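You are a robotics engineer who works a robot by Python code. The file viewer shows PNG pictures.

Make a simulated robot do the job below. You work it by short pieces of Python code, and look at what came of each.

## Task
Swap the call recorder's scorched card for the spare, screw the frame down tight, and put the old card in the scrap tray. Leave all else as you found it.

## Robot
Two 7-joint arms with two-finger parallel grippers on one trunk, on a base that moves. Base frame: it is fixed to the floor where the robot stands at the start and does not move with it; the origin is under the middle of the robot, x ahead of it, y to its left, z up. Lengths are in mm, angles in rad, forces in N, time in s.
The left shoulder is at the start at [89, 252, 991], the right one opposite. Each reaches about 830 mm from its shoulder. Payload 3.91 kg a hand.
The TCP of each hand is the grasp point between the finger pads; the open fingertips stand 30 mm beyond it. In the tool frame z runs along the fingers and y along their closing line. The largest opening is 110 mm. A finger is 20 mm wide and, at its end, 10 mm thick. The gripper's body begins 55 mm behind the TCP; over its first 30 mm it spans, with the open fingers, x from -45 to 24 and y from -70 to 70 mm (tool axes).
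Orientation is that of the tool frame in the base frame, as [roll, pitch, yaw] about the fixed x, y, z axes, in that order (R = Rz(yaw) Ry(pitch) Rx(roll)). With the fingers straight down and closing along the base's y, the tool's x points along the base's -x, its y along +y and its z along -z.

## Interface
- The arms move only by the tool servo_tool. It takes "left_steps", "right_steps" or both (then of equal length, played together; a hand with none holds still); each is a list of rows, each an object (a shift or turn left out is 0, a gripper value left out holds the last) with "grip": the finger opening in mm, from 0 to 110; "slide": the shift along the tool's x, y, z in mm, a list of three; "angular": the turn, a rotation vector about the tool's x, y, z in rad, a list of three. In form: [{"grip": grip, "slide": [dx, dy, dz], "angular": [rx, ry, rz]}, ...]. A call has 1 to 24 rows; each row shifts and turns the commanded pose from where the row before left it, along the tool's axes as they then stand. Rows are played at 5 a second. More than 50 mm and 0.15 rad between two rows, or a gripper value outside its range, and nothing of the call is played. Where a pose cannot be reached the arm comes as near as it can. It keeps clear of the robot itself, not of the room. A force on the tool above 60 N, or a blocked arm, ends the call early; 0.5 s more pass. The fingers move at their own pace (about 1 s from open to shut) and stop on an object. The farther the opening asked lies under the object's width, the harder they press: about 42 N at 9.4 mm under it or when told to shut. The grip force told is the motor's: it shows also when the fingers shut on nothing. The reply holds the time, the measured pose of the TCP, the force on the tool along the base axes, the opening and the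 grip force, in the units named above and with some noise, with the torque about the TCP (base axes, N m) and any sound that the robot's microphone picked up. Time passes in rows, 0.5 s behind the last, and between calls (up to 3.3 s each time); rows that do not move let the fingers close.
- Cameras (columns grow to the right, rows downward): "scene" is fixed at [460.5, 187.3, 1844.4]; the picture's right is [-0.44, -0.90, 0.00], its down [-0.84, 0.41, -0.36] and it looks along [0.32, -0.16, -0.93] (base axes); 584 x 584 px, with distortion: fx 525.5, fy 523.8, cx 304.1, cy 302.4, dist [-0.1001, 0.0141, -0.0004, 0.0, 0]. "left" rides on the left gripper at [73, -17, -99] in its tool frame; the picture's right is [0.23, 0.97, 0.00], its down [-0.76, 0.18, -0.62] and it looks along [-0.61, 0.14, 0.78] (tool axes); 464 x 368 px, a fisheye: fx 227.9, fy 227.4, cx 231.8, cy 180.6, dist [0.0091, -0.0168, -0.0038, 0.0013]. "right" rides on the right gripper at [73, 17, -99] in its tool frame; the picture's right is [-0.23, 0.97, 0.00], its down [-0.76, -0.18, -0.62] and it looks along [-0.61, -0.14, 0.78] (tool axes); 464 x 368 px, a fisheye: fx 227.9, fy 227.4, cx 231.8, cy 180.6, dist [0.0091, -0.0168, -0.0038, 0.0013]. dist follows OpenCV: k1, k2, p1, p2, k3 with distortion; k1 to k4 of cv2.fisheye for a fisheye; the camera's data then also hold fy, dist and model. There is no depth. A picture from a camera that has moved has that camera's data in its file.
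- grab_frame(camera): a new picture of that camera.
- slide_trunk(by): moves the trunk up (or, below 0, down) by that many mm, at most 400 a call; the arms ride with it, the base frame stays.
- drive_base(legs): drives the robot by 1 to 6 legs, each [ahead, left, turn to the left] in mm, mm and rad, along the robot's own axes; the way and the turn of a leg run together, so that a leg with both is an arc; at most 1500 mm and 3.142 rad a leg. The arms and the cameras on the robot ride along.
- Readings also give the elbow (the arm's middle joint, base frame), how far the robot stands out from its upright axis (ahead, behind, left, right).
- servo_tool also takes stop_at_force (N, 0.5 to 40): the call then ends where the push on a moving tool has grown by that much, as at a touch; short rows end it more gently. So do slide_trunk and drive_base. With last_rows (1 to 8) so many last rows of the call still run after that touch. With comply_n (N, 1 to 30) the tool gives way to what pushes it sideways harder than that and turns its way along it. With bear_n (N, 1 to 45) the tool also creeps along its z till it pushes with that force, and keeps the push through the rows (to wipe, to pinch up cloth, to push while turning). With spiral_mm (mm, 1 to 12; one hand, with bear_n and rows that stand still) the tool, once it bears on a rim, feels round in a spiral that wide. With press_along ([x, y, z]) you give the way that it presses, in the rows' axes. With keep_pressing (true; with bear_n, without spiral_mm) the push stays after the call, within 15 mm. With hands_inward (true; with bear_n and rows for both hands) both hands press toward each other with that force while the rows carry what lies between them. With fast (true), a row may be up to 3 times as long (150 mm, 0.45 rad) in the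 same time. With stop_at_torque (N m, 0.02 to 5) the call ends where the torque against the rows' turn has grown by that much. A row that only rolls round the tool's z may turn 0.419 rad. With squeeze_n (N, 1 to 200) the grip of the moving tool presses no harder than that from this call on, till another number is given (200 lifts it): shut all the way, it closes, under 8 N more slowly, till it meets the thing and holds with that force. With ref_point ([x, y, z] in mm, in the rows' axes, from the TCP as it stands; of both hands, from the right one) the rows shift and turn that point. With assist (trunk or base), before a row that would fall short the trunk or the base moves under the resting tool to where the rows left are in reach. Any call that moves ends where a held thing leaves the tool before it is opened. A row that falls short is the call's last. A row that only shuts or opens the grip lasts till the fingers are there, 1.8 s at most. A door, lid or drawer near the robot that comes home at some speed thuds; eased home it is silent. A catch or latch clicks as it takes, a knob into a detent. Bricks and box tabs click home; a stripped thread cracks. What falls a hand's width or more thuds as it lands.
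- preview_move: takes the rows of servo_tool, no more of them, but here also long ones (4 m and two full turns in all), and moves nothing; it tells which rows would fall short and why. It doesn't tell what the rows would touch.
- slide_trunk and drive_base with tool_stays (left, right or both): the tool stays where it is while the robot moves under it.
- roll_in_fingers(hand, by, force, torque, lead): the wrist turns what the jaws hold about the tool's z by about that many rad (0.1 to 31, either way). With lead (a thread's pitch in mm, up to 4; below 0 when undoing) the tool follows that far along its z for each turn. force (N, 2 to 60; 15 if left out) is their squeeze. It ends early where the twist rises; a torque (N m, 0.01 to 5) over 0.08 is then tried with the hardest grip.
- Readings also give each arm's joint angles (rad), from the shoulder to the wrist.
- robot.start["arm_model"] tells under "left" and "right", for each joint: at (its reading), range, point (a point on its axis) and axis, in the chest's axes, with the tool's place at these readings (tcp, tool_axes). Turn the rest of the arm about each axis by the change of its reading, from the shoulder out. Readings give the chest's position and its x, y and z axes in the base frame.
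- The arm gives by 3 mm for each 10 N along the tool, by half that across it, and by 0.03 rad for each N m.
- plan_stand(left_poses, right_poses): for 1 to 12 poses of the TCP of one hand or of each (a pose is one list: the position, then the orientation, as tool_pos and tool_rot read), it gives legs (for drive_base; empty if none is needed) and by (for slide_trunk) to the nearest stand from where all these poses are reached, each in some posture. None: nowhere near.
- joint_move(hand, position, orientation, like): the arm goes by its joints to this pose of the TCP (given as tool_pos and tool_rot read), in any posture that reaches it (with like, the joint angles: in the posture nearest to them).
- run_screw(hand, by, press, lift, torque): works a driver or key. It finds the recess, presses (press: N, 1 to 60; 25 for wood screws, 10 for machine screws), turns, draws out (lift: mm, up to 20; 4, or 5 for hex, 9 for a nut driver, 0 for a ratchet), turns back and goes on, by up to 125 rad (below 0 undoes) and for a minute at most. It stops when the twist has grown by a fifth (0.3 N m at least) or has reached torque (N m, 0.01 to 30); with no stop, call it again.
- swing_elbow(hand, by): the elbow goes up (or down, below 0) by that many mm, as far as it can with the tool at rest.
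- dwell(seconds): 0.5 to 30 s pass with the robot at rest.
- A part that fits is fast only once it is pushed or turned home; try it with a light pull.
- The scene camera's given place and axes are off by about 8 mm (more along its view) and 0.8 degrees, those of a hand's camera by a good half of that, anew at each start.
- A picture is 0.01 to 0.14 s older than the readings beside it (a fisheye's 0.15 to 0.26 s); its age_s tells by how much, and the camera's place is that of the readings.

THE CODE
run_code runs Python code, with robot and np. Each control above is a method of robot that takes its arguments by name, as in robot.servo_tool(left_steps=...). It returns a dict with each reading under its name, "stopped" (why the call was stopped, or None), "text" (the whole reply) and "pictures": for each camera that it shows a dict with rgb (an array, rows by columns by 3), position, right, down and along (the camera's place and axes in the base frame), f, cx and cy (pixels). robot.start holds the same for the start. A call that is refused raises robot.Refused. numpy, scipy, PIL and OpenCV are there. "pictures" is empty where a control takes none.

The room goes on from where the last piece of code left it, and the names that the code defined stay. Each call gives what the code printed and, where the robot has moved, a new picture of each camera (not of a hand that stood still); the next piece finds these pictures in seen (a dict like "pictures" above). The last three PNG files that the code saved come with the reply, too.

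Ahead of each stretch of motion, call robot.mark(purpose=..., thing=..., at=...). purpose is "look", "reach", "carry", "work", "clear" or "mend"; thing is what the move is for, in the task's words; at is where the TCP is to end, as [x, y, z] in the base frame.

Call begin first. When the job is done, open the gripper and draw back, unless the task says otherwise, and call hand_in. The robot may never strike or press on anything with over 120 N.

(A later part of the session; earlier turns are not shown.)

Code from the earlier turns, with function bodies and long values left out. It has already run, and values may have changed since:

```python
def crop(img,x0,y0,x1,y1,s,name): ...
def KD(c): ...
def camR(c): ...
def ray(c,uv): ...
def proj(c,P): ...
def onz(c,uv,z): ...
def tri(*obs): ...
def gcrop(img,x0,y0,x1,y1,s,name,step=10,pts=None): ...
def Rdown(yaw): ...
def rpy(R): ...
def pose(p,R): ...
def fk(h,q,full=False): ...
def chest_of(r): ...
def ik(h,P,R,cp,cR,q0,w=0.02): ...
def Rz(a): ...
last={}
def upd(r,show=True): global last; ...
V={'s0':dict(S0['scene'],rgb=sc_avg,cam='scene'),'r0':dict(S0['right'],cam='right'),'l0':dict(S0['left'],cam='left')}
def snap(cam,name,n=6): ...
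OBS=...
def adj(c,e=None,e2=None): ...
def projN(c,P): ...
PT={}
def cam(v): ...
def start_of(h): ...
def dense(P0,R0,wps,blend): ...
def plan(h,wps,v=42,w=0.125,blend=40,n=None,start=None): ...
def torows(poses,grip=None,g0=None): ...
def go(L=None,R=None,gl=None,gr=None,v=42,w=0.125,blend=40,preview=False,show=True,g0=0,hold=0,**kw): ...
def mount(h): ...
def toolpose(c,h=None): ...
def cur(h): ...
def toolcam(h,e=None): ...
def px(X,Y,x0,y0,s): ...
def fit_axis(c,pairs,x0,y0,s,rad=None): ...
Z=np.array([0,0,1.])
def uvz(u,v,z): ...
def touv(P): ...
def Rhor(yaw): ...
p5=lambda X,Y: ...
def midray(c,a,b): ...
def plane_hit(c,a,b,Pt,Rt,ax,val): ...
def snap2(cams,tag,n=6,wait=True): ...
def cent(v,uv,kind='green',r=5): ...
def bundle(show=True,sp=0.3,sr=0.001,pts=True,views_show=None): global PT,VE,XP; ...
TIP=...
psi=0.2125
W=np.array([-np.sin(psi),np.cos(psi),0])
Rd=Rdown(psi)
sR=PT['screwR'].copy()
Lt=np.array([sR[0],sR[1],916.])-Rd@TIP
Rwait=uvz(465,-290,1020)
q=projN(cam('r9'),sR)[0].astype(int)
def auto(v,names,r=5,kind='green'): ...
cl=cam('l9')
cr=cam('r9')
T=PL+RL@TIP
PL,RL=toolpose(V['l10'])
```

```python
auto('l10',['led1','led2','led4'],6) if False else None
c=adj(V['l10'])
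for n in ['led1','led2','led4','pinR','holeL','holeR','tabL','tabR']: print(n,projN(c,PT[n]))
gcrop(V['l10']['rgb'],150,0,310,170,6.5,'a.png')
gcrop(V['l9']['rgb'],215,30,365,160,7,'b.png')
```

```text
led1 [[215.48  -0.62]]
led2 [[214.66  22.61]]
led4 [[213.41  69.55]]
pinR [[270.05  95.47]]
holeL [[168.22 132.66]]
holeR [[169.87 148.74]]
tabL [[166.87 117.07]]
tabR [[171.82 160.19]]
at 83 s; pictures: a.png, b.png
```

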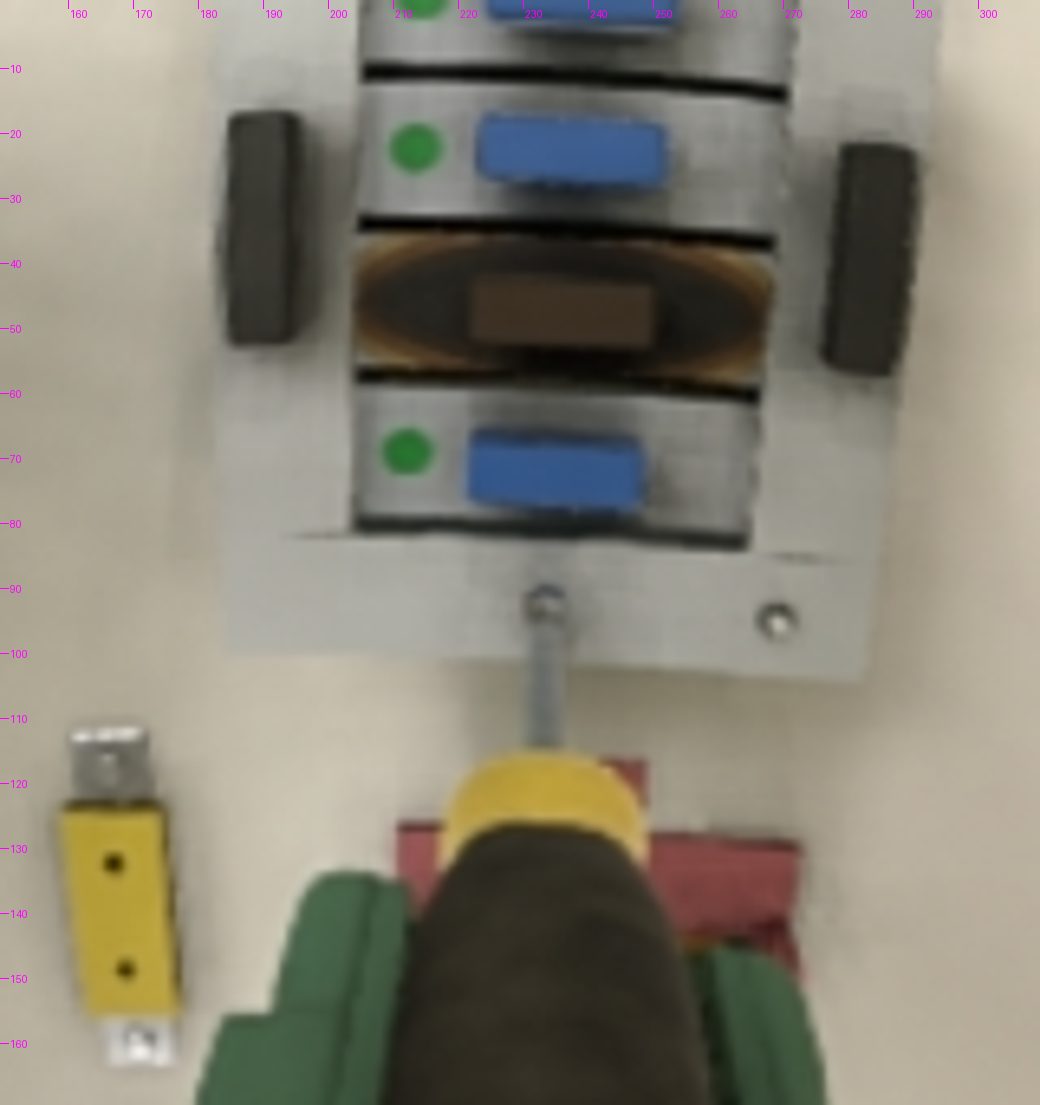

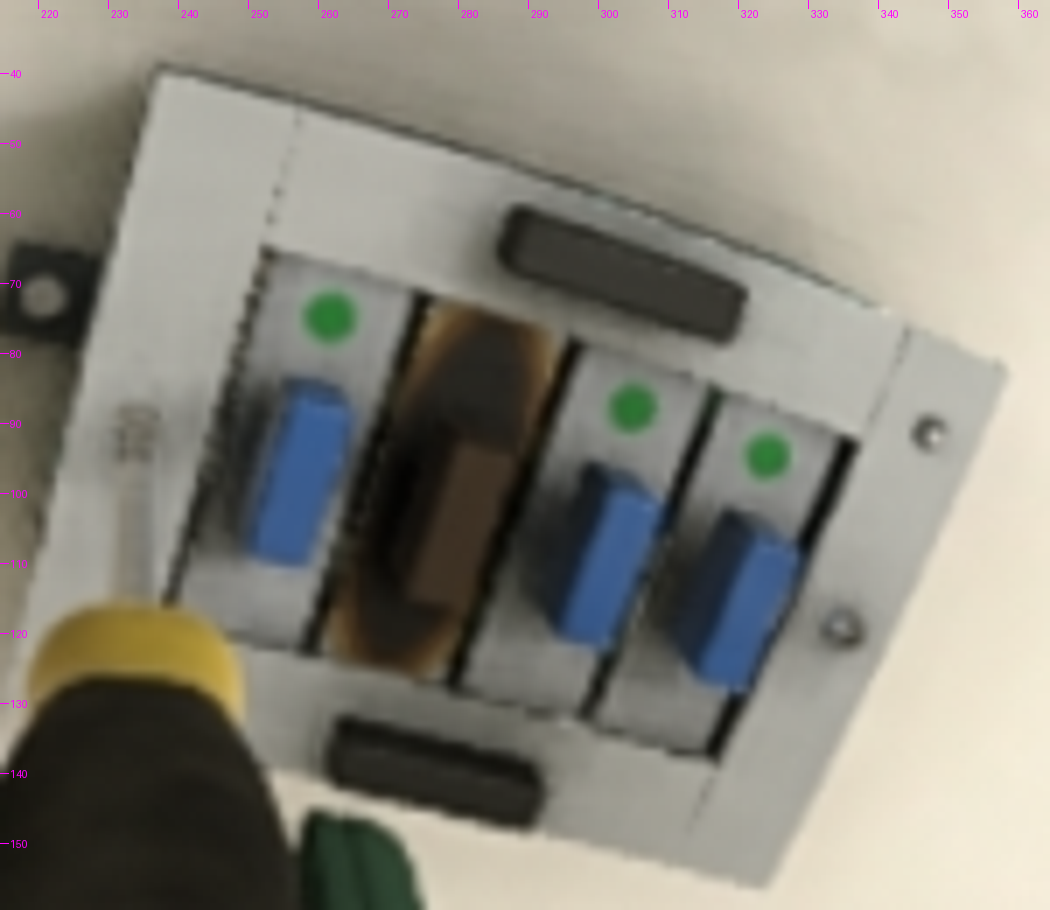

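```python
auto('l10',['led2','led4'],6)
OBS['l10'].update(holeL=cent('l10',(167,132.3),'dark',3),holeR=cent('l10',(168.9,148.6),'dark',3),pinR=px(777,621,150,0,6.5),screwR=(233.5,92.6))
OBS['l9'].update(screwL=px(843,629,215,30,7),pinL=px(931,434,215,30,7))
bundle(pts=['screwR','screwL','led4','led1','led2','ledspare','pinR','pinL','holeL','holeR'])
def tipfit():
    PL,RL=toolpose(V['l8']); cl=cam('l8'); cr=cam('r8')
    o,d1=ray(cl,(234,95)); _,d2=ray(cl,(233.9,114)); nrm=np.cross(d1,d2)
    for n,uv in [('collar',p5(511,525)),('tip',(253,193.2))]:
        o2,d=ray(cr,uv); X=o2+d*((o-o2)@nrm)/(d@nrm); print(n,RL.T@(X-PL))
    return RL.T@(X-PL)
TIP=tipfit()
for l,r_,uv in [('l9','r9',(418.7,102.5)),('l10','r9',(418,100.3))]:
    PL,RL=toolpose(V[l]); T=PL+RL@TIP; print(T,projN(cam(r_),T),uv)
```

```text
l10 led2 [213.59  22.31] [-1.06 -0.3 ]
l10 led4 [212.3   69.06] [-1.11 -0.49]
fingers [ 9.54 27.91  0.91] 0.7347746230840073
s0 rms 0.16 worst screwL 0.41 ve [ 0. -0. -0.] [-0. -0.  0.]
r0 rms 0.22 worst tabL 0.48 ve [-0.04 -0.01 -0.05] [-0.13  0.35  0.07]
l0 rms 0.17 worst screwR 0.41 ve [ 0.06 -0.06  0.16] [-0.79 -0.6  -0.09]
r1 rms 0.17 worst pinR 0.66 ve [-0.58  0.44  0.91] [ 2.79  1.17 -2.53]
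l1 rms 0.15 worst pinktab 0.3 ve [-1.79  0.76  1.64] [-2.76  2.05 -1.81]
r2 rms 0.05 worst tip 0.07 ve [-0.64 -0.31 -2.9 ] [0.01 0.84 1.14]
l5 rms 0.13 worst screwL 0.41 ve [0.14 0.21 2.09] [ 0.07 -1.02 -0.49]
r4 rms 0.02 worst drvhole 0.03 ve [-0.02 -0.01  0.  ] [-0.01  0.03 -0.01]
r8 rms 0.11 worst pinL 0.18 ve [-0.07 -0.09 -0.05] [-0.36  0.17  0.28]
l8 rms 0.18 worst pinR 0.44 ve [-0.21  0.11 -0.06] [0.32 0.85 0.42]
r6 rms 0.13 worst pinL 0.18 ve [-0.01 -0.03 -0.03] [-0.15 -0.01  0.06]
l9 rms 0.23 worst screwR 0.75 ve [ 0.09  0.08 -0.01] [ 0.24 -0.25 -0.41]
r9 rms 0.26 worst screwR 0.55 ve [-0.01  0.04 -0.02] [ 0.1   0.12 -0.06]
l10 rms 0.12 worst screwR 0.3 ve [ 0.28 -0.04 -0.01] [ 0.01 -1.09  0.4 ]
scene [ 1.54 -3.02  8.02] [ 9.41 -4.68 -5.08] sd [2.97 3.06 2.75] [3.05 3.04 1.99]
left [-0.34 -1.32 -6.07] [ 3.01 -0.36 -1.76] sd [0.35 0.58 0.62] [1.86 1.56 1.37]
right [  1.32   0.35 -11.72] [ 1.88 -8.31 -1.06] sd [0.39 0.63 0.68] [1.96 1.7  1.77]
holeL [ 652.11 -200.81  807.74] uv [ 359.41 -175.36] sd [0.48 0.5  0.88]
holeR [ 659.37 -235.79  807.76] uv [ 359.13 -211.08] sd [0.5  0.54 0.88]
led1 [694.96  40.51 900.04] uv [452.19  51.5 ] sd [0.37 0.44 0.58]
led2 [701.32  11.16 900.12] uv [452.22  21.47] sd [0.34 0.38 0.57]
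led4 [713.81 -47.56 899.97] uv [452.05 -38.56] sd [0.33 0.32 0.56]
ledspare [ 766.14 -196.32  886.62] uv [ 471.82 -195.01] sd [0.41 0.33 0.79]
pinL [671.72  65.13 904.87] uv [434.67  80.47] sd [0.49 0.63 0.95]
pinR [791.09 -60.89 904.05] uv [524.78 -67.9 ] sd [0.53 0.48 1.04]
screwL [715.66  74.26 905.46] uv [479.54  80.13] sd [0.54 0.58 0.84]
screwR [747.09 -69.94 905.67] uv [479.85 -67.46] sd [0.46 0.44 0.82]
collar [ 0.18  1.45 62.24]
tip [  0.14   2.52 172.32]
[747.09 -70.08 914.71] [[418.91 101.39]] (418.7, 102.5)
[746.61 -67.88 911.5 ] [[418.57 100.33]] (418, 100.3)
at 83 s; pictures: none, as the robot has not moved
```

```python
sR=PT['screwR'].copy(); sL=PT['screwL'].copy()
PL,RL=cur('left'); y0=rpy(RL)[2]-np.pi  # yaw of Rdown
y0=(y0-psi)%(2*np.pi)+psi; print(y0)
Lt=np.array([sL[0],sL[1],914.5])-Rd@TIP
wp=[(PL+Z*32,Rdown(y0-0.75)),((PL+Lt)/2+Z*36,Rdown((y0+psi)/2)),(Lt+Z*28,Rdown(psi+0.7)),(Lt,Rd)]
for P_,R_ in plan('left',wp,w=0.28,blend=12): print(touv(P_+R_@TIP),round(rpy(R_)[2],2))
```

```text
4.7378684934350055
[479.82 -65.35 911.5 ] 1.6
[479.9  -65.6  916.21] 1.49
[479.99 -66.11 925.63] 1.27
[479.91 -66.01 936.8 ] 0.99
[479.61 -60.26 943.38] 0.71
[479.12 -48.27 945.  ] 0.44
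[478.56 -35.35 946.  ] 0.16
[478.01 -22.24 947.  ] -0.11
[477.51  -8.95 948.  ] -0.39
[477.1    4.42 948.5 ] -0.67
[476.83  17.68 947.86] -0.94
[476.73  30.94 946.71] -1.22
[476.82  44.24 945.56] -1.49
[477.1   57.52 944.41] -1.77
[477.56  70.43 943.02] -2.05
[478.12  78.1  937.61] -2.32
[478.73  79.94 927.75] -2.6
[479.27  80.1  918.92] -2.82
[479.54  80.13 914.5 ] -2.93
at 83 s; pictures: none, as the robot has not moved
```

```python
robot.mark(purpose='carry',thing='screwdriver',at=[float(x) for x in Lt])
r=go(L=wp,w=0.28,blend=12,fast=True)
snap2(['left'],'11')
PL,RL=toolpose(V['l11']); T=PL+RL@TIP; cl=adj(V['l11']); print('tip',T,T-sL,projN(cl,T),projN(cl,sL))
gcrop(V['l11']['rgb'],200,60,270,125,15,'a.png',step=5)
```

```text
left n 18 pos [ 717.94   71.31 1088.01] err [ 1.61 -0.51  1.19] rot err mrad [ 4.41  0.44 -3.03] F [0.6, -0.6, -0.7] T [0.04, -0.02, -0.01] grip 28.7 42.1 q [2.19, 0.417, -1.428, 1.695, -1.381, 1.768, -1.831]
stopped: None | t 86.7 | extra: ["left joints allow a turn about the tool's z of: [1.047, -5.236]"]
tip [717.21  74.5  915.58] [ 1.55  0.24 10.12] [[234.34  92.62]] [[234.59  89.32]]
at 87 s; pictures: scene, left, a.png
```

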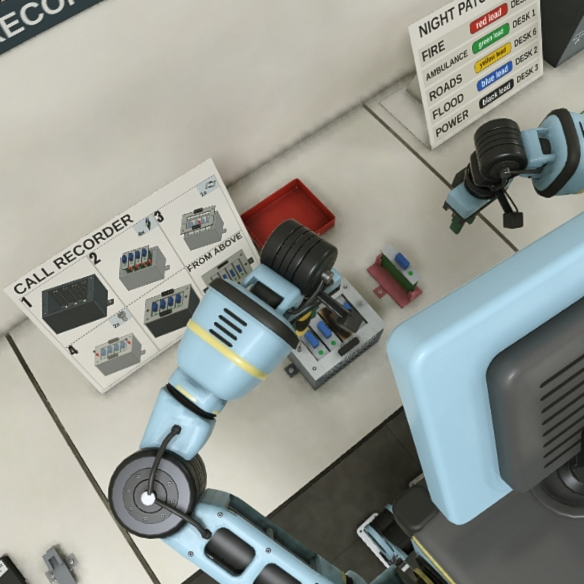

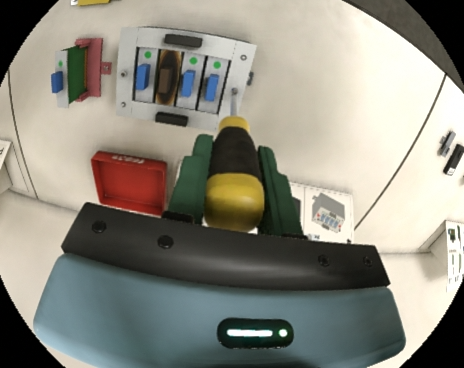

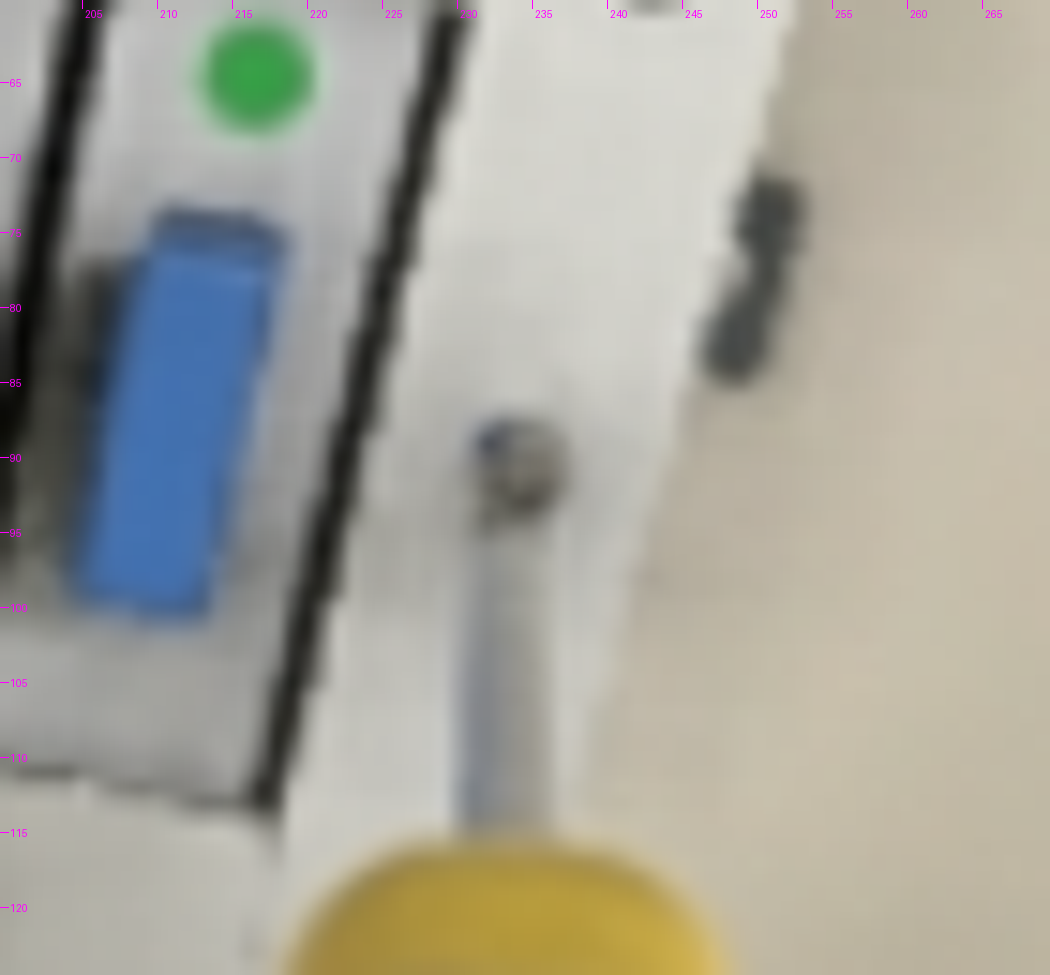

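```python
robot.mark(purpose='work',thing='frame screw (left)',at=[717,72,1080])
r=upd(robot.run_screw(hand='left',by=-9,press=14,lift=4,torque=3))
snap2(['left'],'12')
PL,RL=toolpose(V['l12']); print(PL,rpy(RL),'tip',PL+RL@TIP)
gcrop(V['l12']['rgb'],200,60,270,125,15,'a.png',step=5)
```

```text
time_s: 134.9
left_tool_pos: [715.9, 74.4, 1079.9]
left_tool_rot: [-3.139, 0.0, -2.27]
left_wrist_force: [0.0, 0.5, -1.2]
left_torque: [-0.01, 0.02, -0.01]
left_grip_width: 28.7
left_finger_force: 42.4
left_joint angles: [2.217, 0.44, -1.459, 1.716, -1.361, 1.731, -1.173]
left_elbow: [552.1, 333.0, 1215.3]
right_tool_pos: [779.3, -292.2, 1018.0]
right_tool_rot: [3.139, -0.003, -2.93]
right_wrist_force: [0.0, -0.6, 0.1]
right_torque: [-0.01, 0.03, 0.0]
right_grip_width: 24.3
right_finger_force: 0.1
right_joint angles: [2.124, 1.014, -1.522, 1.95, -1.461, 1.679, -2.206]
right_elbow: [627.8, -558.2, 1172.9]
trunk travel left (down, up): [-414.0, 100.0]
robot x, y, heading: [263.8, -105.2, 0.206]
stands out: [530.0, 286.0, 431.0, 587.0]
chest position: [307.8, -94.6, 1157.1]
chest axes: [[0.8826, 0.1839, -0.4326], [-0.204, 0.979, 0.0], [0.4235, 0.0883, 0.9016]]
turned: -8.971
[ 715.74   73.58 1080.07] [-3.14 -0.   -2.27] tip [714.09  74.31 907.74]
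at 135 s; pictures: scene, left, a.png
```

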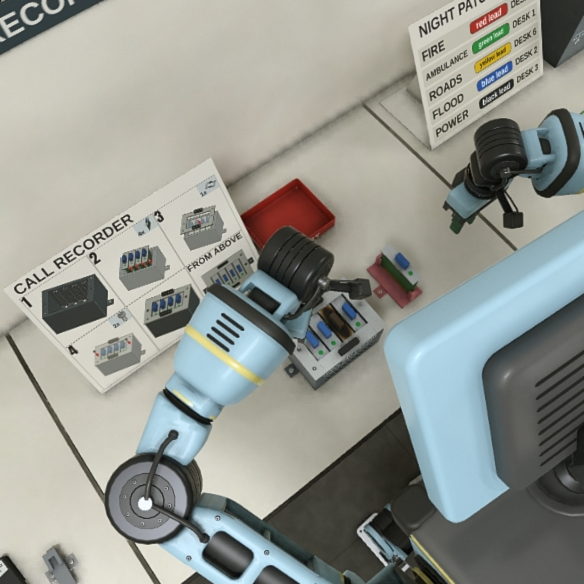

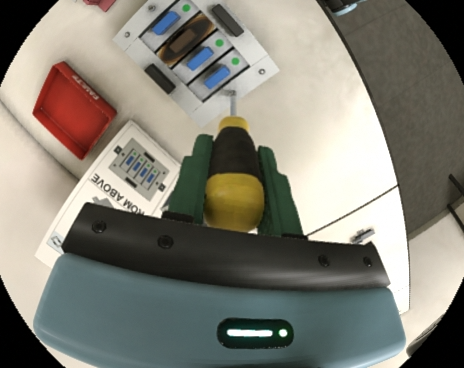

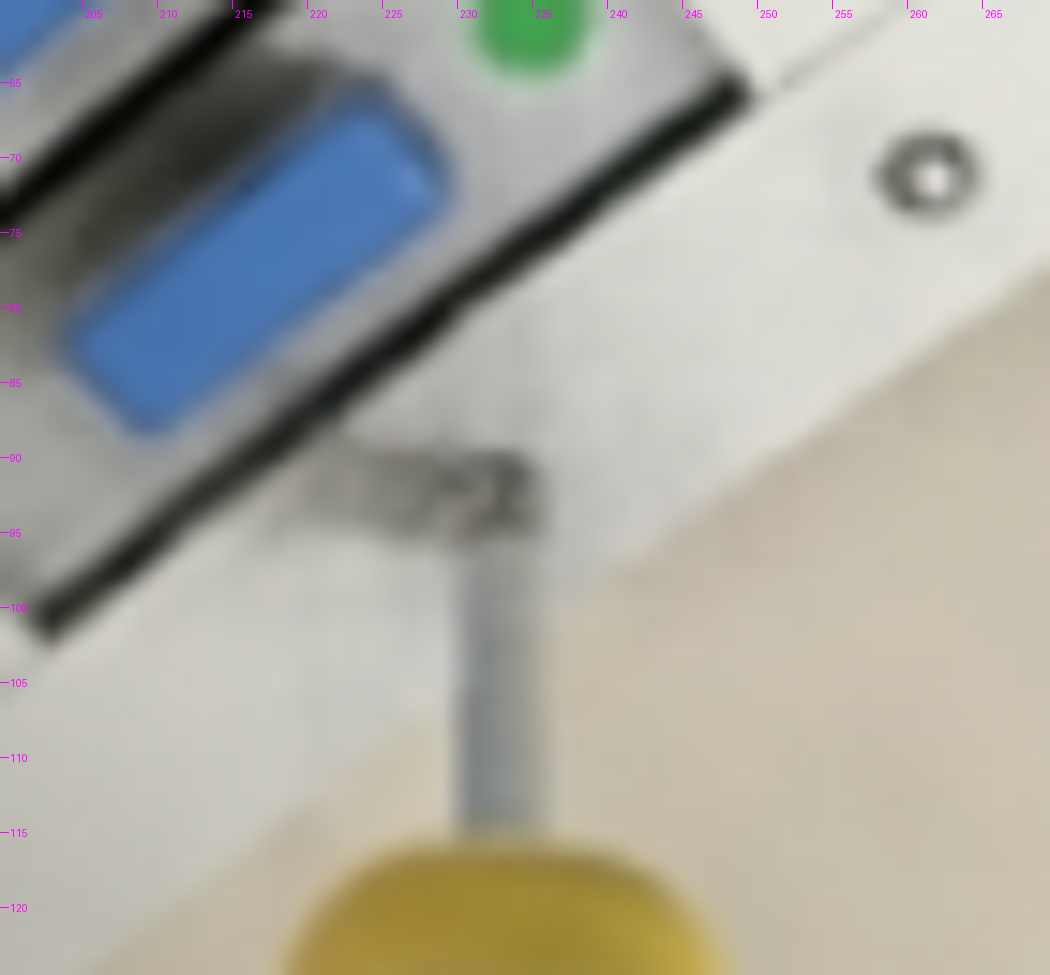

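```python
PL,RL=cur('left')
Lpark=uvz(440,310,1130)
Rt=np.array([sR[0],sR[1],957.])
go(L=[(PL+Z*45,RL),(Lpark,Rd)],R=[(Rt+Z*30-W*25,Rd),(Rt,Rd)],preview=True,blend=20,v=35)
robot.mark(purpose='reach',thing='frame screw (right)',at=[float(sR[0]),float(sR[1]),935])
r=go(L=[(PL+Z*45,RL),(Lpark,Rd)],R=[(Rt+Z*30-W*25,Rd),(Rt,Rd)],gr=18,blend=20,v=35)
snap2(['left','right'],'13')
gcrop(V['r13']['rgb'],170,50,340,220,6,'a.png')
gcrop(V['l13']['rgb'],20,40,170,160,7,'b.png')
```

```text
10 rows; every row is in reach
left n 10 pos [ 628.34  291.85 1129.46] err [-0.18  1.23 -0.54] rot err mrad [-3.08  5.1   1.16] F [0.0, 1.1, -0.5] T [0.01, -0.01, 0.0] grip 28.7 42.4 q [2.377, 1.052, -1.477, 1.916, -1.251, 1.887, -2.21]
right n 10 pos [747.46 -69.11 957.34] err [0.37 0.82 0.34] rot err mrad [-3.21 -1.77 -1.58] F [0.8, 0.4, -0.8] T [-0.01, 0.0, -0.02] grip 18.2 0.0 q [2.042, 0.41, -1.599, 1.752, -1.557, 1.553, -1.806]
stopped: None | t 137.9 | extra: ["left joints allow a turn about the tool's z of: [0.698, -5.236]", "right joints allow a turn about the tool's z of: [4.712, -1.047]"]
at 138 s; pictures: scene, right, left, a.png, b.png
```

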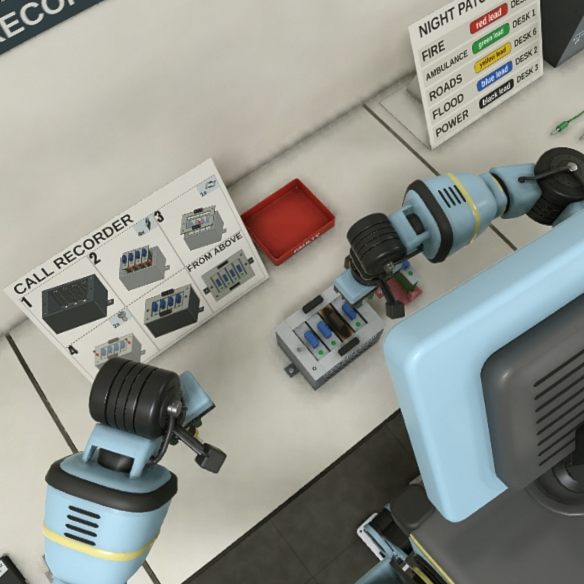

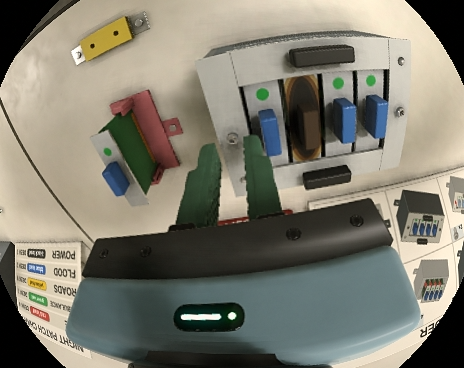

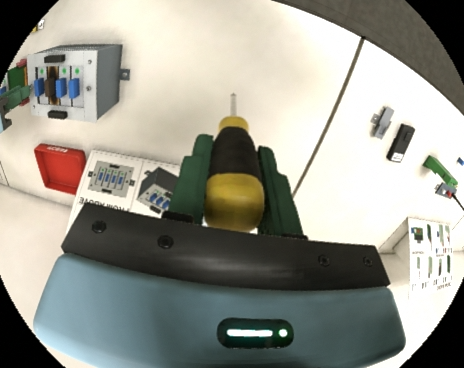

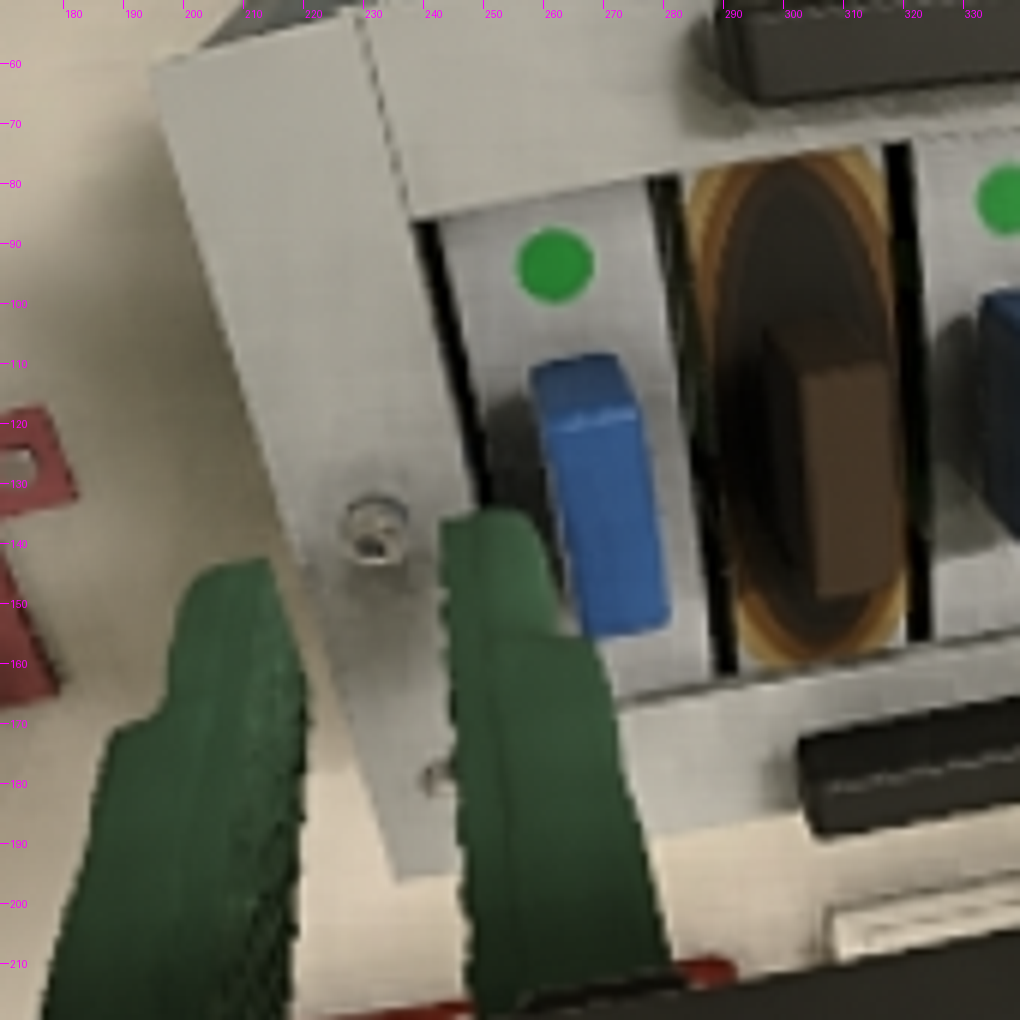

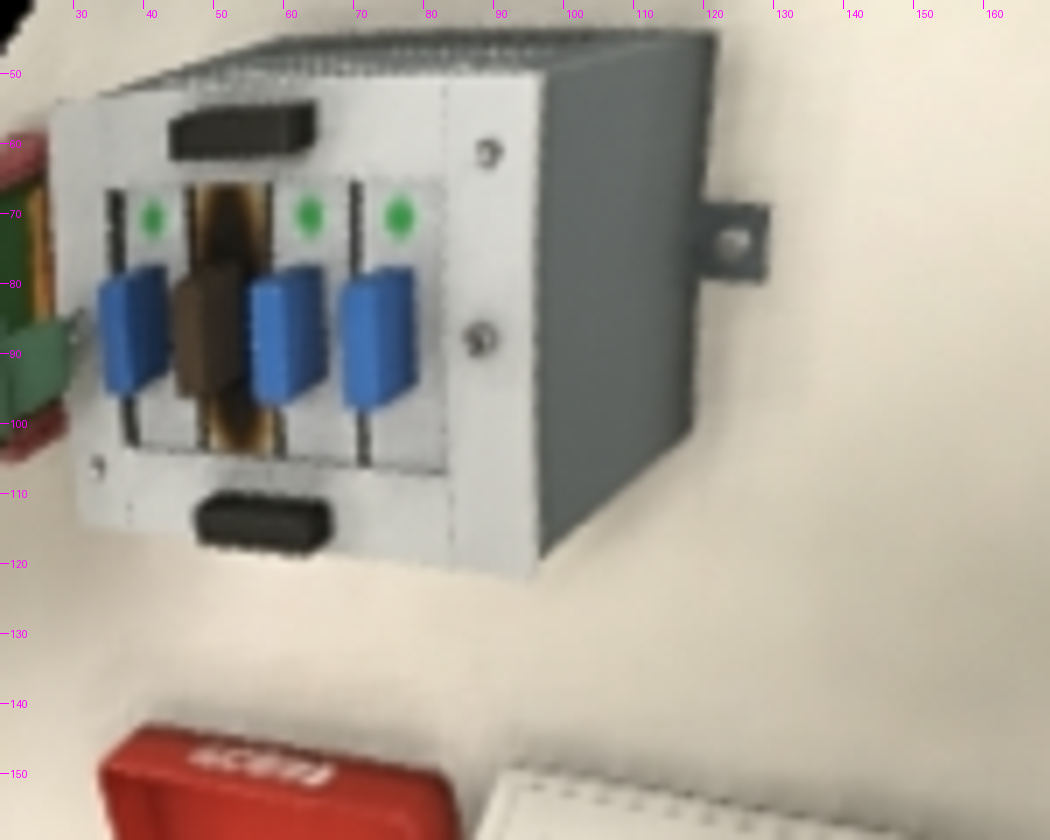

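```python
auto('r13',['led1','led2','led4','ledspare'],8)
auto('l13',['led1','led2','led4'],4)
auto('l11',['led1','led2','led4'],6)
auto('l12',['led1','led2'],6)
c=adj(V['r13'])
OBS['r13'].update(holeL=cent('r13',projN(c,PT['holeL'])[0],'dark',4),holeR=cent('r13',projN(c,PT['holeR'])[0],'dark',4),fFR=(194.5,60.7),fBR=(235.5,196.8),wFR=(238,86.3),screwR2=(232,138.6))
OBS['l10'].pop('screwR'); OBS['l10'].update(fFR=(184.3,100.4),fBR=(282.4,104.4),wFR=(203.7,81.5),screwR2=(233.5,92.6))
OBS['l9'].update(fFR=(237,39.5),fBL=(324.2,156.5),fFL=(358.5,82.5))
OBS['l13'].update(fFL=(96.8,49.9),fBL=(95.8,122.4),fBR=(30.6,114.4),fFR=(27,54),pinL=px(488,153,20,40,7),screwL2=px(478,340,20,40,7))
OBS['l12'].update(pinL=(261.4,71.2))
OBS['l11'].update(screwL=(234.2,90.6))
OBS['s0'].update(fFR=(385.5,324.5),fBR=(343,276),fFL=(315.3,380),fBL=(274.3,328.5))
gcrop(V['r13']['rgb'],330,20,430,190,6,'a.png')
gcrop(V['r13']['rgb'],212,118,252,158,22,'b.png',step=5)
bundle(pts=['screwR','screwR2','screwL','led4','led1','led2','ledspare','pinR','pinL','holeL','holeR','fFR','fBR','fFL','fBL','wFR'],views_show=['r13','l13','l11','l12','l10'])
```

```text
r13 led1 [370.47  80.11] [1.84 1.96]
r13 led2 [337.93  82.81] [1.89 1.89]
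r13 led4 [262.01  93.82] [1.7  2.01]
r13 ledspare [107.18 151.28] [0.43 1.77]
l13 led1 [76.65 70.57] [-0.07  0.07]
l13 led2 [63.8  70.47] [0.03 0.08]
l13 led4 [41.42 70.92] [0.1  0.15]
l11 led1 [216.63  64.6 ] [-0.47  1.02]
l11 led2 [192.98  60.3 ] [-0.41  0.96]
l11 led4 [147.49  54.37] [-0.37  1.05]
l12 led1 [234.94  60.86] [-0.96 -0.29]
l12 led2 [218.95  42.42] [-0.84 -0.34]
fingers [ 9.54 28.42  0.91] 0.9659249131772754
l10 rms 0.27 worst screwR2 0.87 ve [ 0.39  0.05 -0.05] [ 0.58 -1.85  0.3 ]
r13 rms 0.14 worst screwR2 0.36 ve [-0.47 -0.67 -0.47] [-1.02  1.28 -0.55]
l13 rms 0.24 worst fBR 0.58 ve [ 0.11 -0.11  0.09] [-0.65 -0.51  0.22]
l11 rms 0.10 worst screwL 0.25 ve [-0.42 -0.06 -0.06] [-0.2   1.39 -0.16]
l12 rms 0.11 worst pinL 0.23 ve [-0.1   0.33  0.03] [1.04 0.3  0.14]
scene [ 2.7  -2.65  7.55] [10.44 -6.15 -3.64] sd [2.89 2.97 2.43] [2.97 2.94 1.75]
left [-0.22 -1.81 -5.96] [ 1.04 -0.68 -1.52] sd [0.3  0.49 0.55] [1.65 1.27 1.08]
right [  0.87  -0.34 -11.  ] [ 0.35 -6.39  0.89] sd [0.32 0.5  0.53] [1.62 1.35 1.32]
fBL [774.89  99.05 905.08] uv [542.67  91.86] sd [0.79 0.72 1.28]
fBR [812.29 -68.14 904.5 ] uv [543.97 -79.46] sd [0.86 0.49 1.26]
fFL [651.62  73.32 902.84] uv [416.74  92.71] sd [0.58 0.61 1.12]
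fFR [687.58 -94.81 902.91] uv [416.44 -79.22] sd [0.41 0.45 1.34]
holeL [ 652.68 -200.5   807.95] uv [ 360.03 -175.17] sd [0.42 0.43 0.76]
holeR [ 660.04 -235.53  807.96] uv [ 359.84 -210.96] sd [0.45 0.49 0.76]
led1 [695.58  40.57 900.43] uv [452.81  51.43] sd [0.28 0.29 0.51]
led2 [701.85  11.26 900.48] uv [452.76  21.45] sd [0.27 0.27 0.5 ]
led4 [714.35 -47.37 900.28] uv [452.61 -38.5 ] sd [0.29 0.25 0.5 ]
ledspare [ 766.53 -196.08  886.83] uv [ 472.25 -194.86] sd [0.39 0.31 0.67]
pinL [672.35  65.22 905.03] uv [435.31  80.42] sd [0.38 0.44 0.76]
pinR [791.5  -60.79 904.41] uv [525.2  -67.88] sd [0.52 0.44 1.  ]
screwL [716.36  74.38 905.67] uv [480.25  80.1 ] sd [0.46 0.45 0.84]
screwR [747.7  -69.83 905.88] uv [480.48 -67.48] sd [0.5  0.44 0.83]
screwR2 [747.33 -69.83 908.94] uv [480.12 -67.4 ] sd [0.73 0.48 1.61]
wFR [707.63 -64.94 903.5 ] uv [442.34 -54.26] sd [0.53 0.41 1.82]
at 138 s; pictures: a.png, b.png
```

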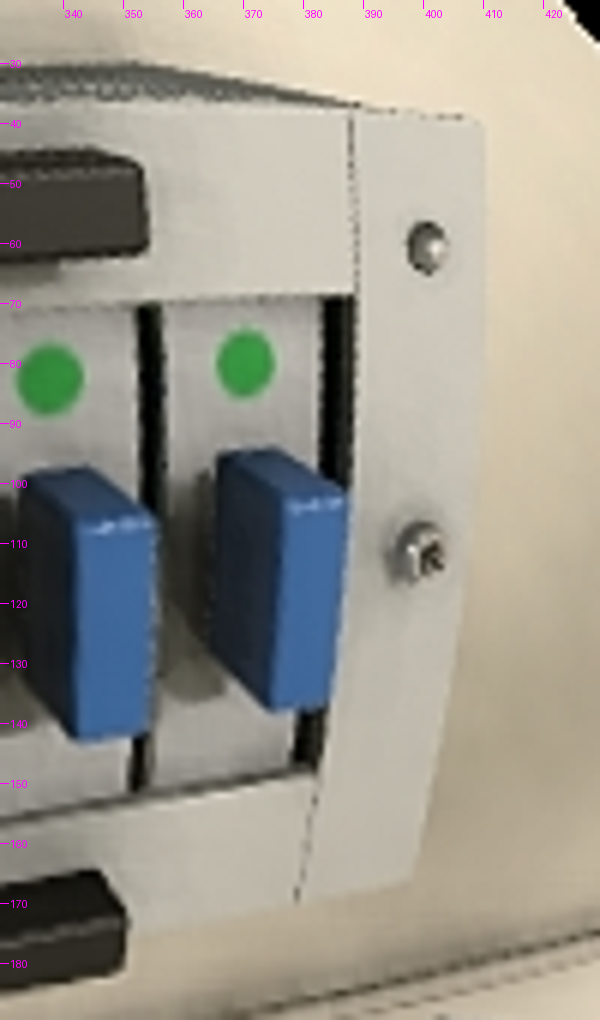

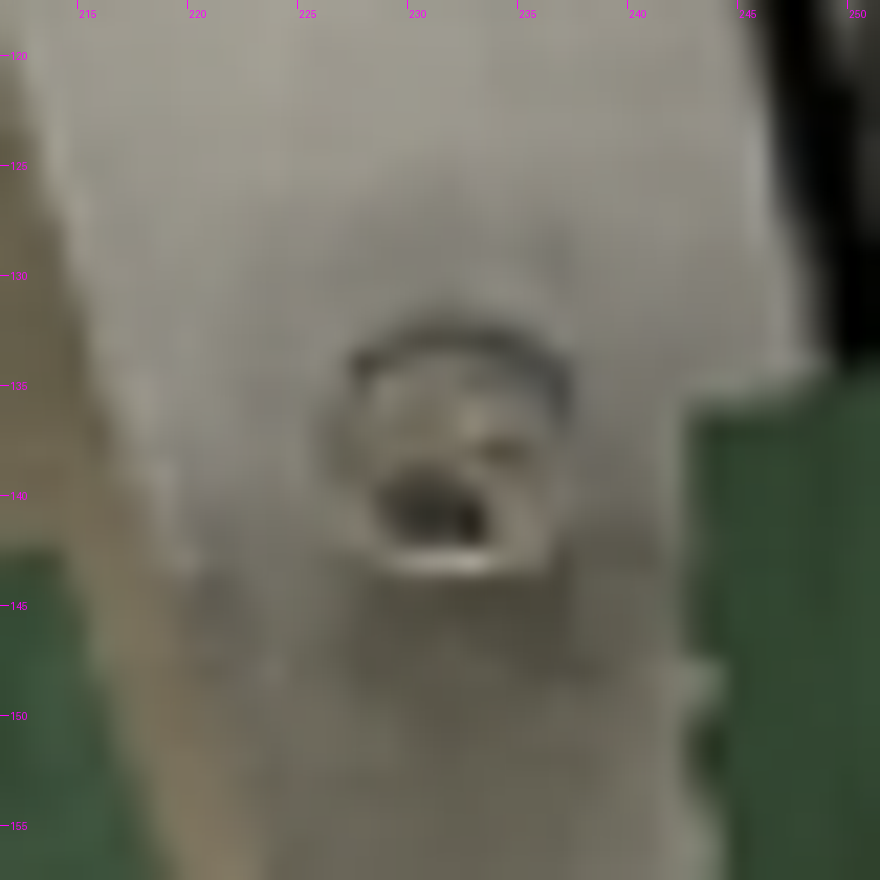

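```python
def rel(v,uv,z):
    return onz(adj(V[v]),uv,z)   # in the hand's own reported frame
X=rel('r13',(231.9,138.0),907.0); print(X, rel('r13',OBS['r13']['led4'],900.3)-PT['led4'])
X2=sR+(rel('r13',OBS['r13']['led4'],900.3)-PT['led4']); print(X2)
tg=np.array([X[0],X[1],938.])
r=go(R=[(tg,Rd)],v=12)
snap2(['right'],'14')
PR,RR=toolpose(V['r14']); print(PR, RR.T@(rel('r14',(232,150),907)-PR))
gcrop(V['r14']['rgb'],202,125,262,185,16,'b.png',step=5,pts=projN(adj(V['r14']),[PR+RR@[0,0,PR[2]-907],PR+RR@[0,0,PR[2]-903.5]]))
```

```text
[749.02 -69.35 907.  ] [0.85 0.97 0.02]
[747.94 -68.97 905.69]
right n 4 pos [748.3  -69.56 938.47] err [-0.72 -0.22  0.47] rot err mrad [-2.32 -2.21 -0.72] F [1.0, 0.7, 0.3] T [0.01, -0.02, -0.06] grip 18.2 0.0 q [2.012, 0.407, -1.616, 1.745, -1.588, 1.527, -1.808]
stopped: None | t 139.5 | extra: ["right joints allow a turn about the tool's z of: [4.712, -1.047]"]
[748.21 -69.63 938.48] [-0.8  -0.18 31.48]
at 140 s; pictures: scene, right, b.png
```

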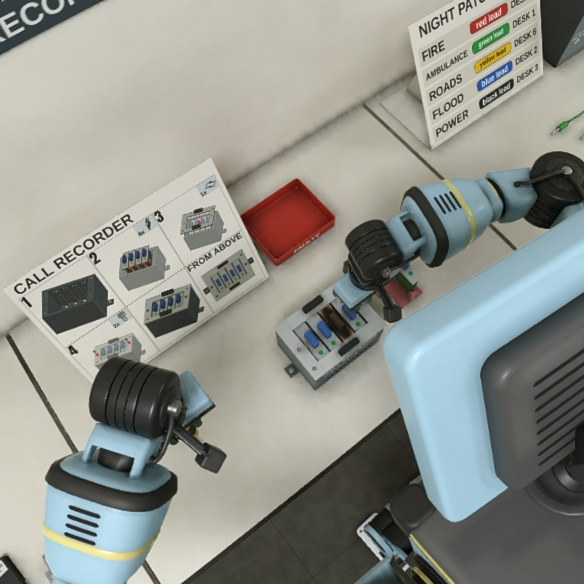

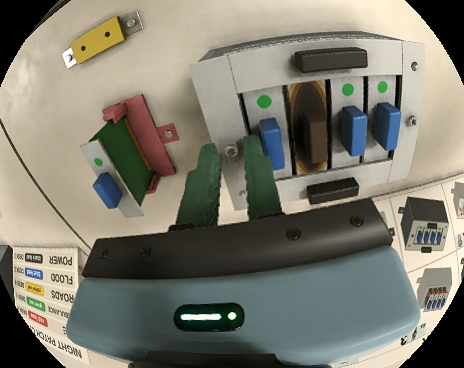

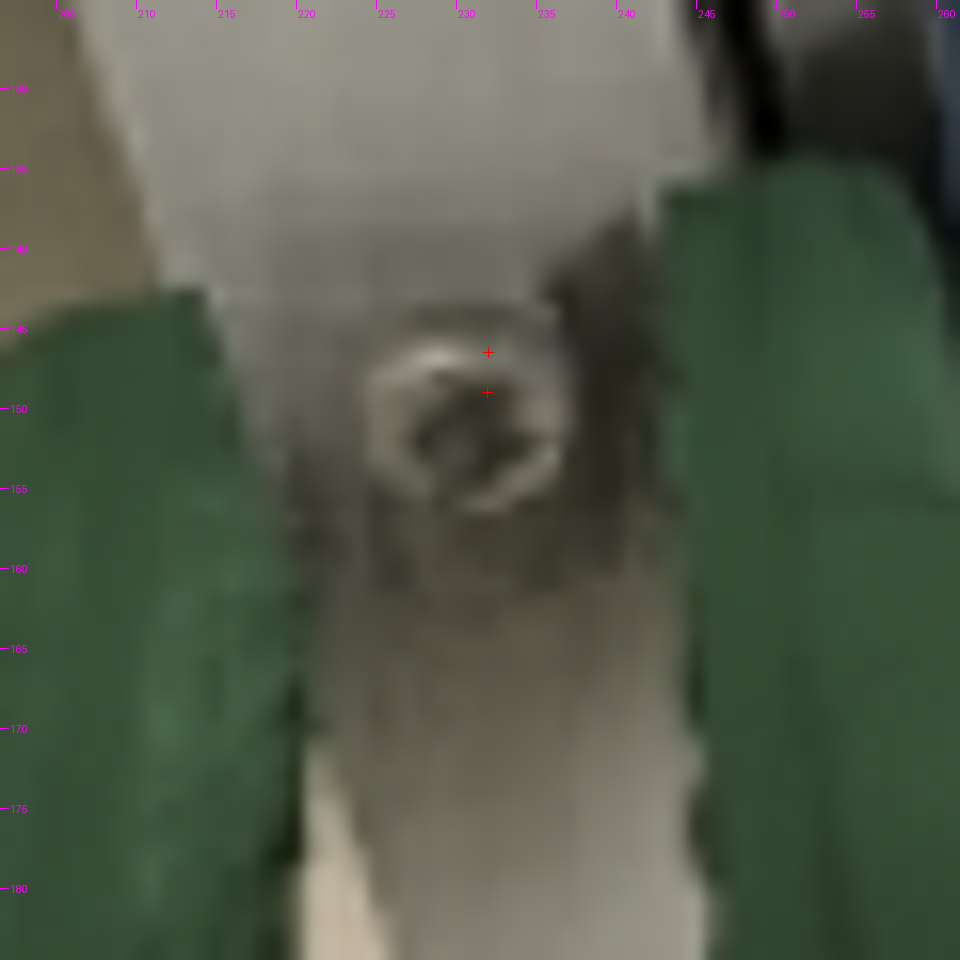

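```python
rows=[{'slide':[-0.8,-0.7,1.5]}]+[{'slide':[0,0,1]}]*7+[{'slide':[0,0,-0.7]}]
r=upd(robot.servo_tool(right_steps=rows,stop_at_force=3,last_rows=1))
snap2(['right'],'15')
PR,RR=toolpose(V['r15']); print(PR,last['right_mean force'])
gcrop(V['r15']['rgb'],202,125,262,185,16,'b.png',step=5,pts=projN(adj(V['r15']),[PR+RR@[0,0,PR[2]-907],PR+RR@[0,0,PR[2]-903.5]]))
```

```text
time_s: 142.3
left_tool_pos: [629.0, 291.3, 1129.4]
left_tool_rot: [-3.141, -0.007, -2.924]
left_wrist_force: [0.8, -0.2, -0.3]
left_torque: [-0.01, -0.01, 0.01]
left_grip_width: 28.7
left_finger_force: 42.3
left_joint angles: [2.377, 1.052, -1.477, 1.916, -1.251, 1.887, -2.208]
left_elbow: [390.5, 459.0, 1216.0]
right_tool_pos: [749.0, -69.8, 934.5]
right_tool_rot: [-3.139, 0.001, -2.931]
right_wrist_force: [-0.4, 0.1, -0.6]
right_torque: [0.0, -0.03, 0.0]
right_grip_width: 18.2
right_finger_force: 0.2
right_joint angles: [2.007, 0.408, -1.62, 1.742, -1.595, 1.522, -1.813]
right_elbow: [709.7, -376.0, 1141.8]
right joints allow a turn about the tool's z of: [4.887, -1.047]
a touch in row 7; it went on from row 9
trunk travel left (down, up): [-410.0, 104.0]
robot x, y, heading: [263.8, -105.2, 0.206]
stands out: [525.0, 287.0, 596.0, 416.0]
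chest position: [307.5, -94.2, 1155.9]
chest axes: [[0.8815, 0.1837, -0.435], [-0.204, 0.979, 0.0], [0.4259, 0.0888, 0.9004]]
[748.88 -70.26 934.88] [0.49, 0.22, 0.13]
at 143 s; pictures: scene, right, b.png
```

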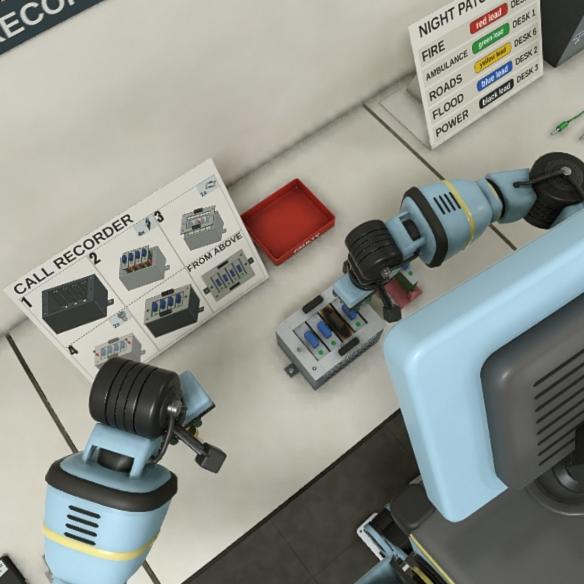

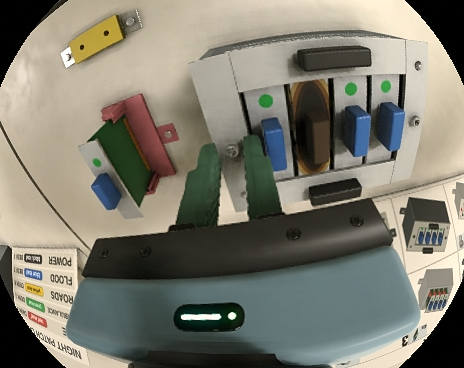

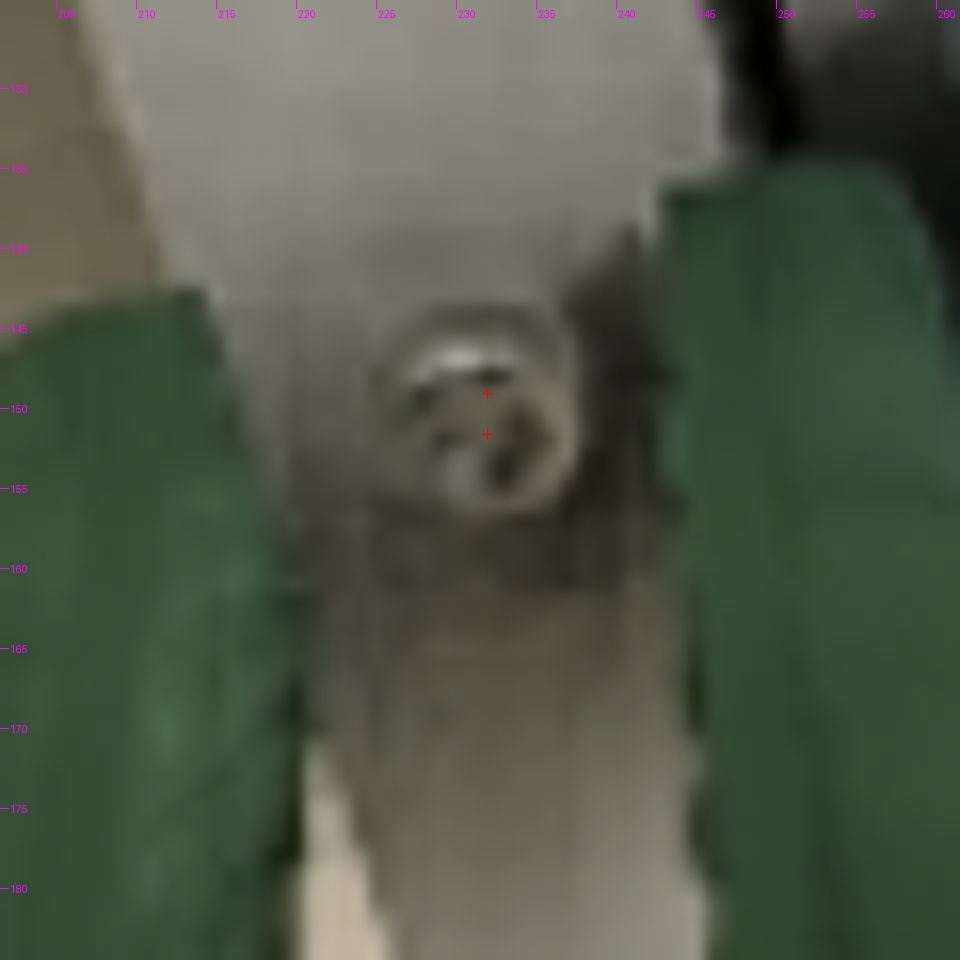

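```python
robot.mark(purpose='work',thing='frame screw (right)',at=[748.9,-70.3,940])
r=upd(robot.roll_in_fingers(hand='right',by=-31,force=15,lead=-0.7))
snap2(['right','left'],'16')
PR,RR=toolpose(V['r16']); print(PR,rpy(RR),last['right_mean force'])
gcrop(V['r16']['rgb'],202,125,262,185,16,'b.png',step=5,pts=projN(adj(V['r16']),[PR+RR@[0,0,PR[2]-907],PR+RR@[0,0,PR[2]-903.5]]))
```

```text
time_s: 205.7
left_tool_pos: [629.0, 291.3, 1129.3]
left_tool_rot: [-3.141, -0.007, -2.924]
left_wrist_force: [1.0, 0.0, 0.8]
left_mean force: [-0.16, 0.01, -0.87]
left_torque: [0.01, -0.01, 0.0]
left_grip_width: 28.7
left_finger_force: 42.2
left_joint angles: [2.377, 1.052, -1.477, 1.916, -1.251, 1.887, -2.208]
left_elbow: [390.5, 459.0, 1216.0]
right_tool_pos: [747.3, -70.5, 937.8]
right_tool_rot: [3.128, 0.001, -2.221]
right_wrist_force: [-0.4, 0.8, 0.4]
right_mean force: [-0.13, -0.08, 0.06]
right_torque: [0.03, -0.02, -0.02]
right_grip_width: 15.1
right_finger_force: 0.1
right_joint angles: [1.868, 0.412, -1.442, 1.749, -1.686, 1.655, -2.534]
right_elbow: [707.0, -378.9, 1105.7]
trunk travel left (down, up): [-410.0, 104.0]
robot x, y, heading: [263.8, -105.2, 0.206]
stands out: [533.0, 287.0, 596.0, 421.0]
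chest position: [307.5, -94.3, 1155.9]
chest axes: [[0.8815, 0.1837, -0.435], [-0.204, 0.979, 0.0], [0.4259, 0.0888, 0.9004]]
fingers rolled: -16.406
strokes: 6
[746.12 -71.77 937.13] [ 3.13 -0.   -2.22] [0.09, 0.4, -0.06]
at 206 s; pictures: scene, right, b.png
```

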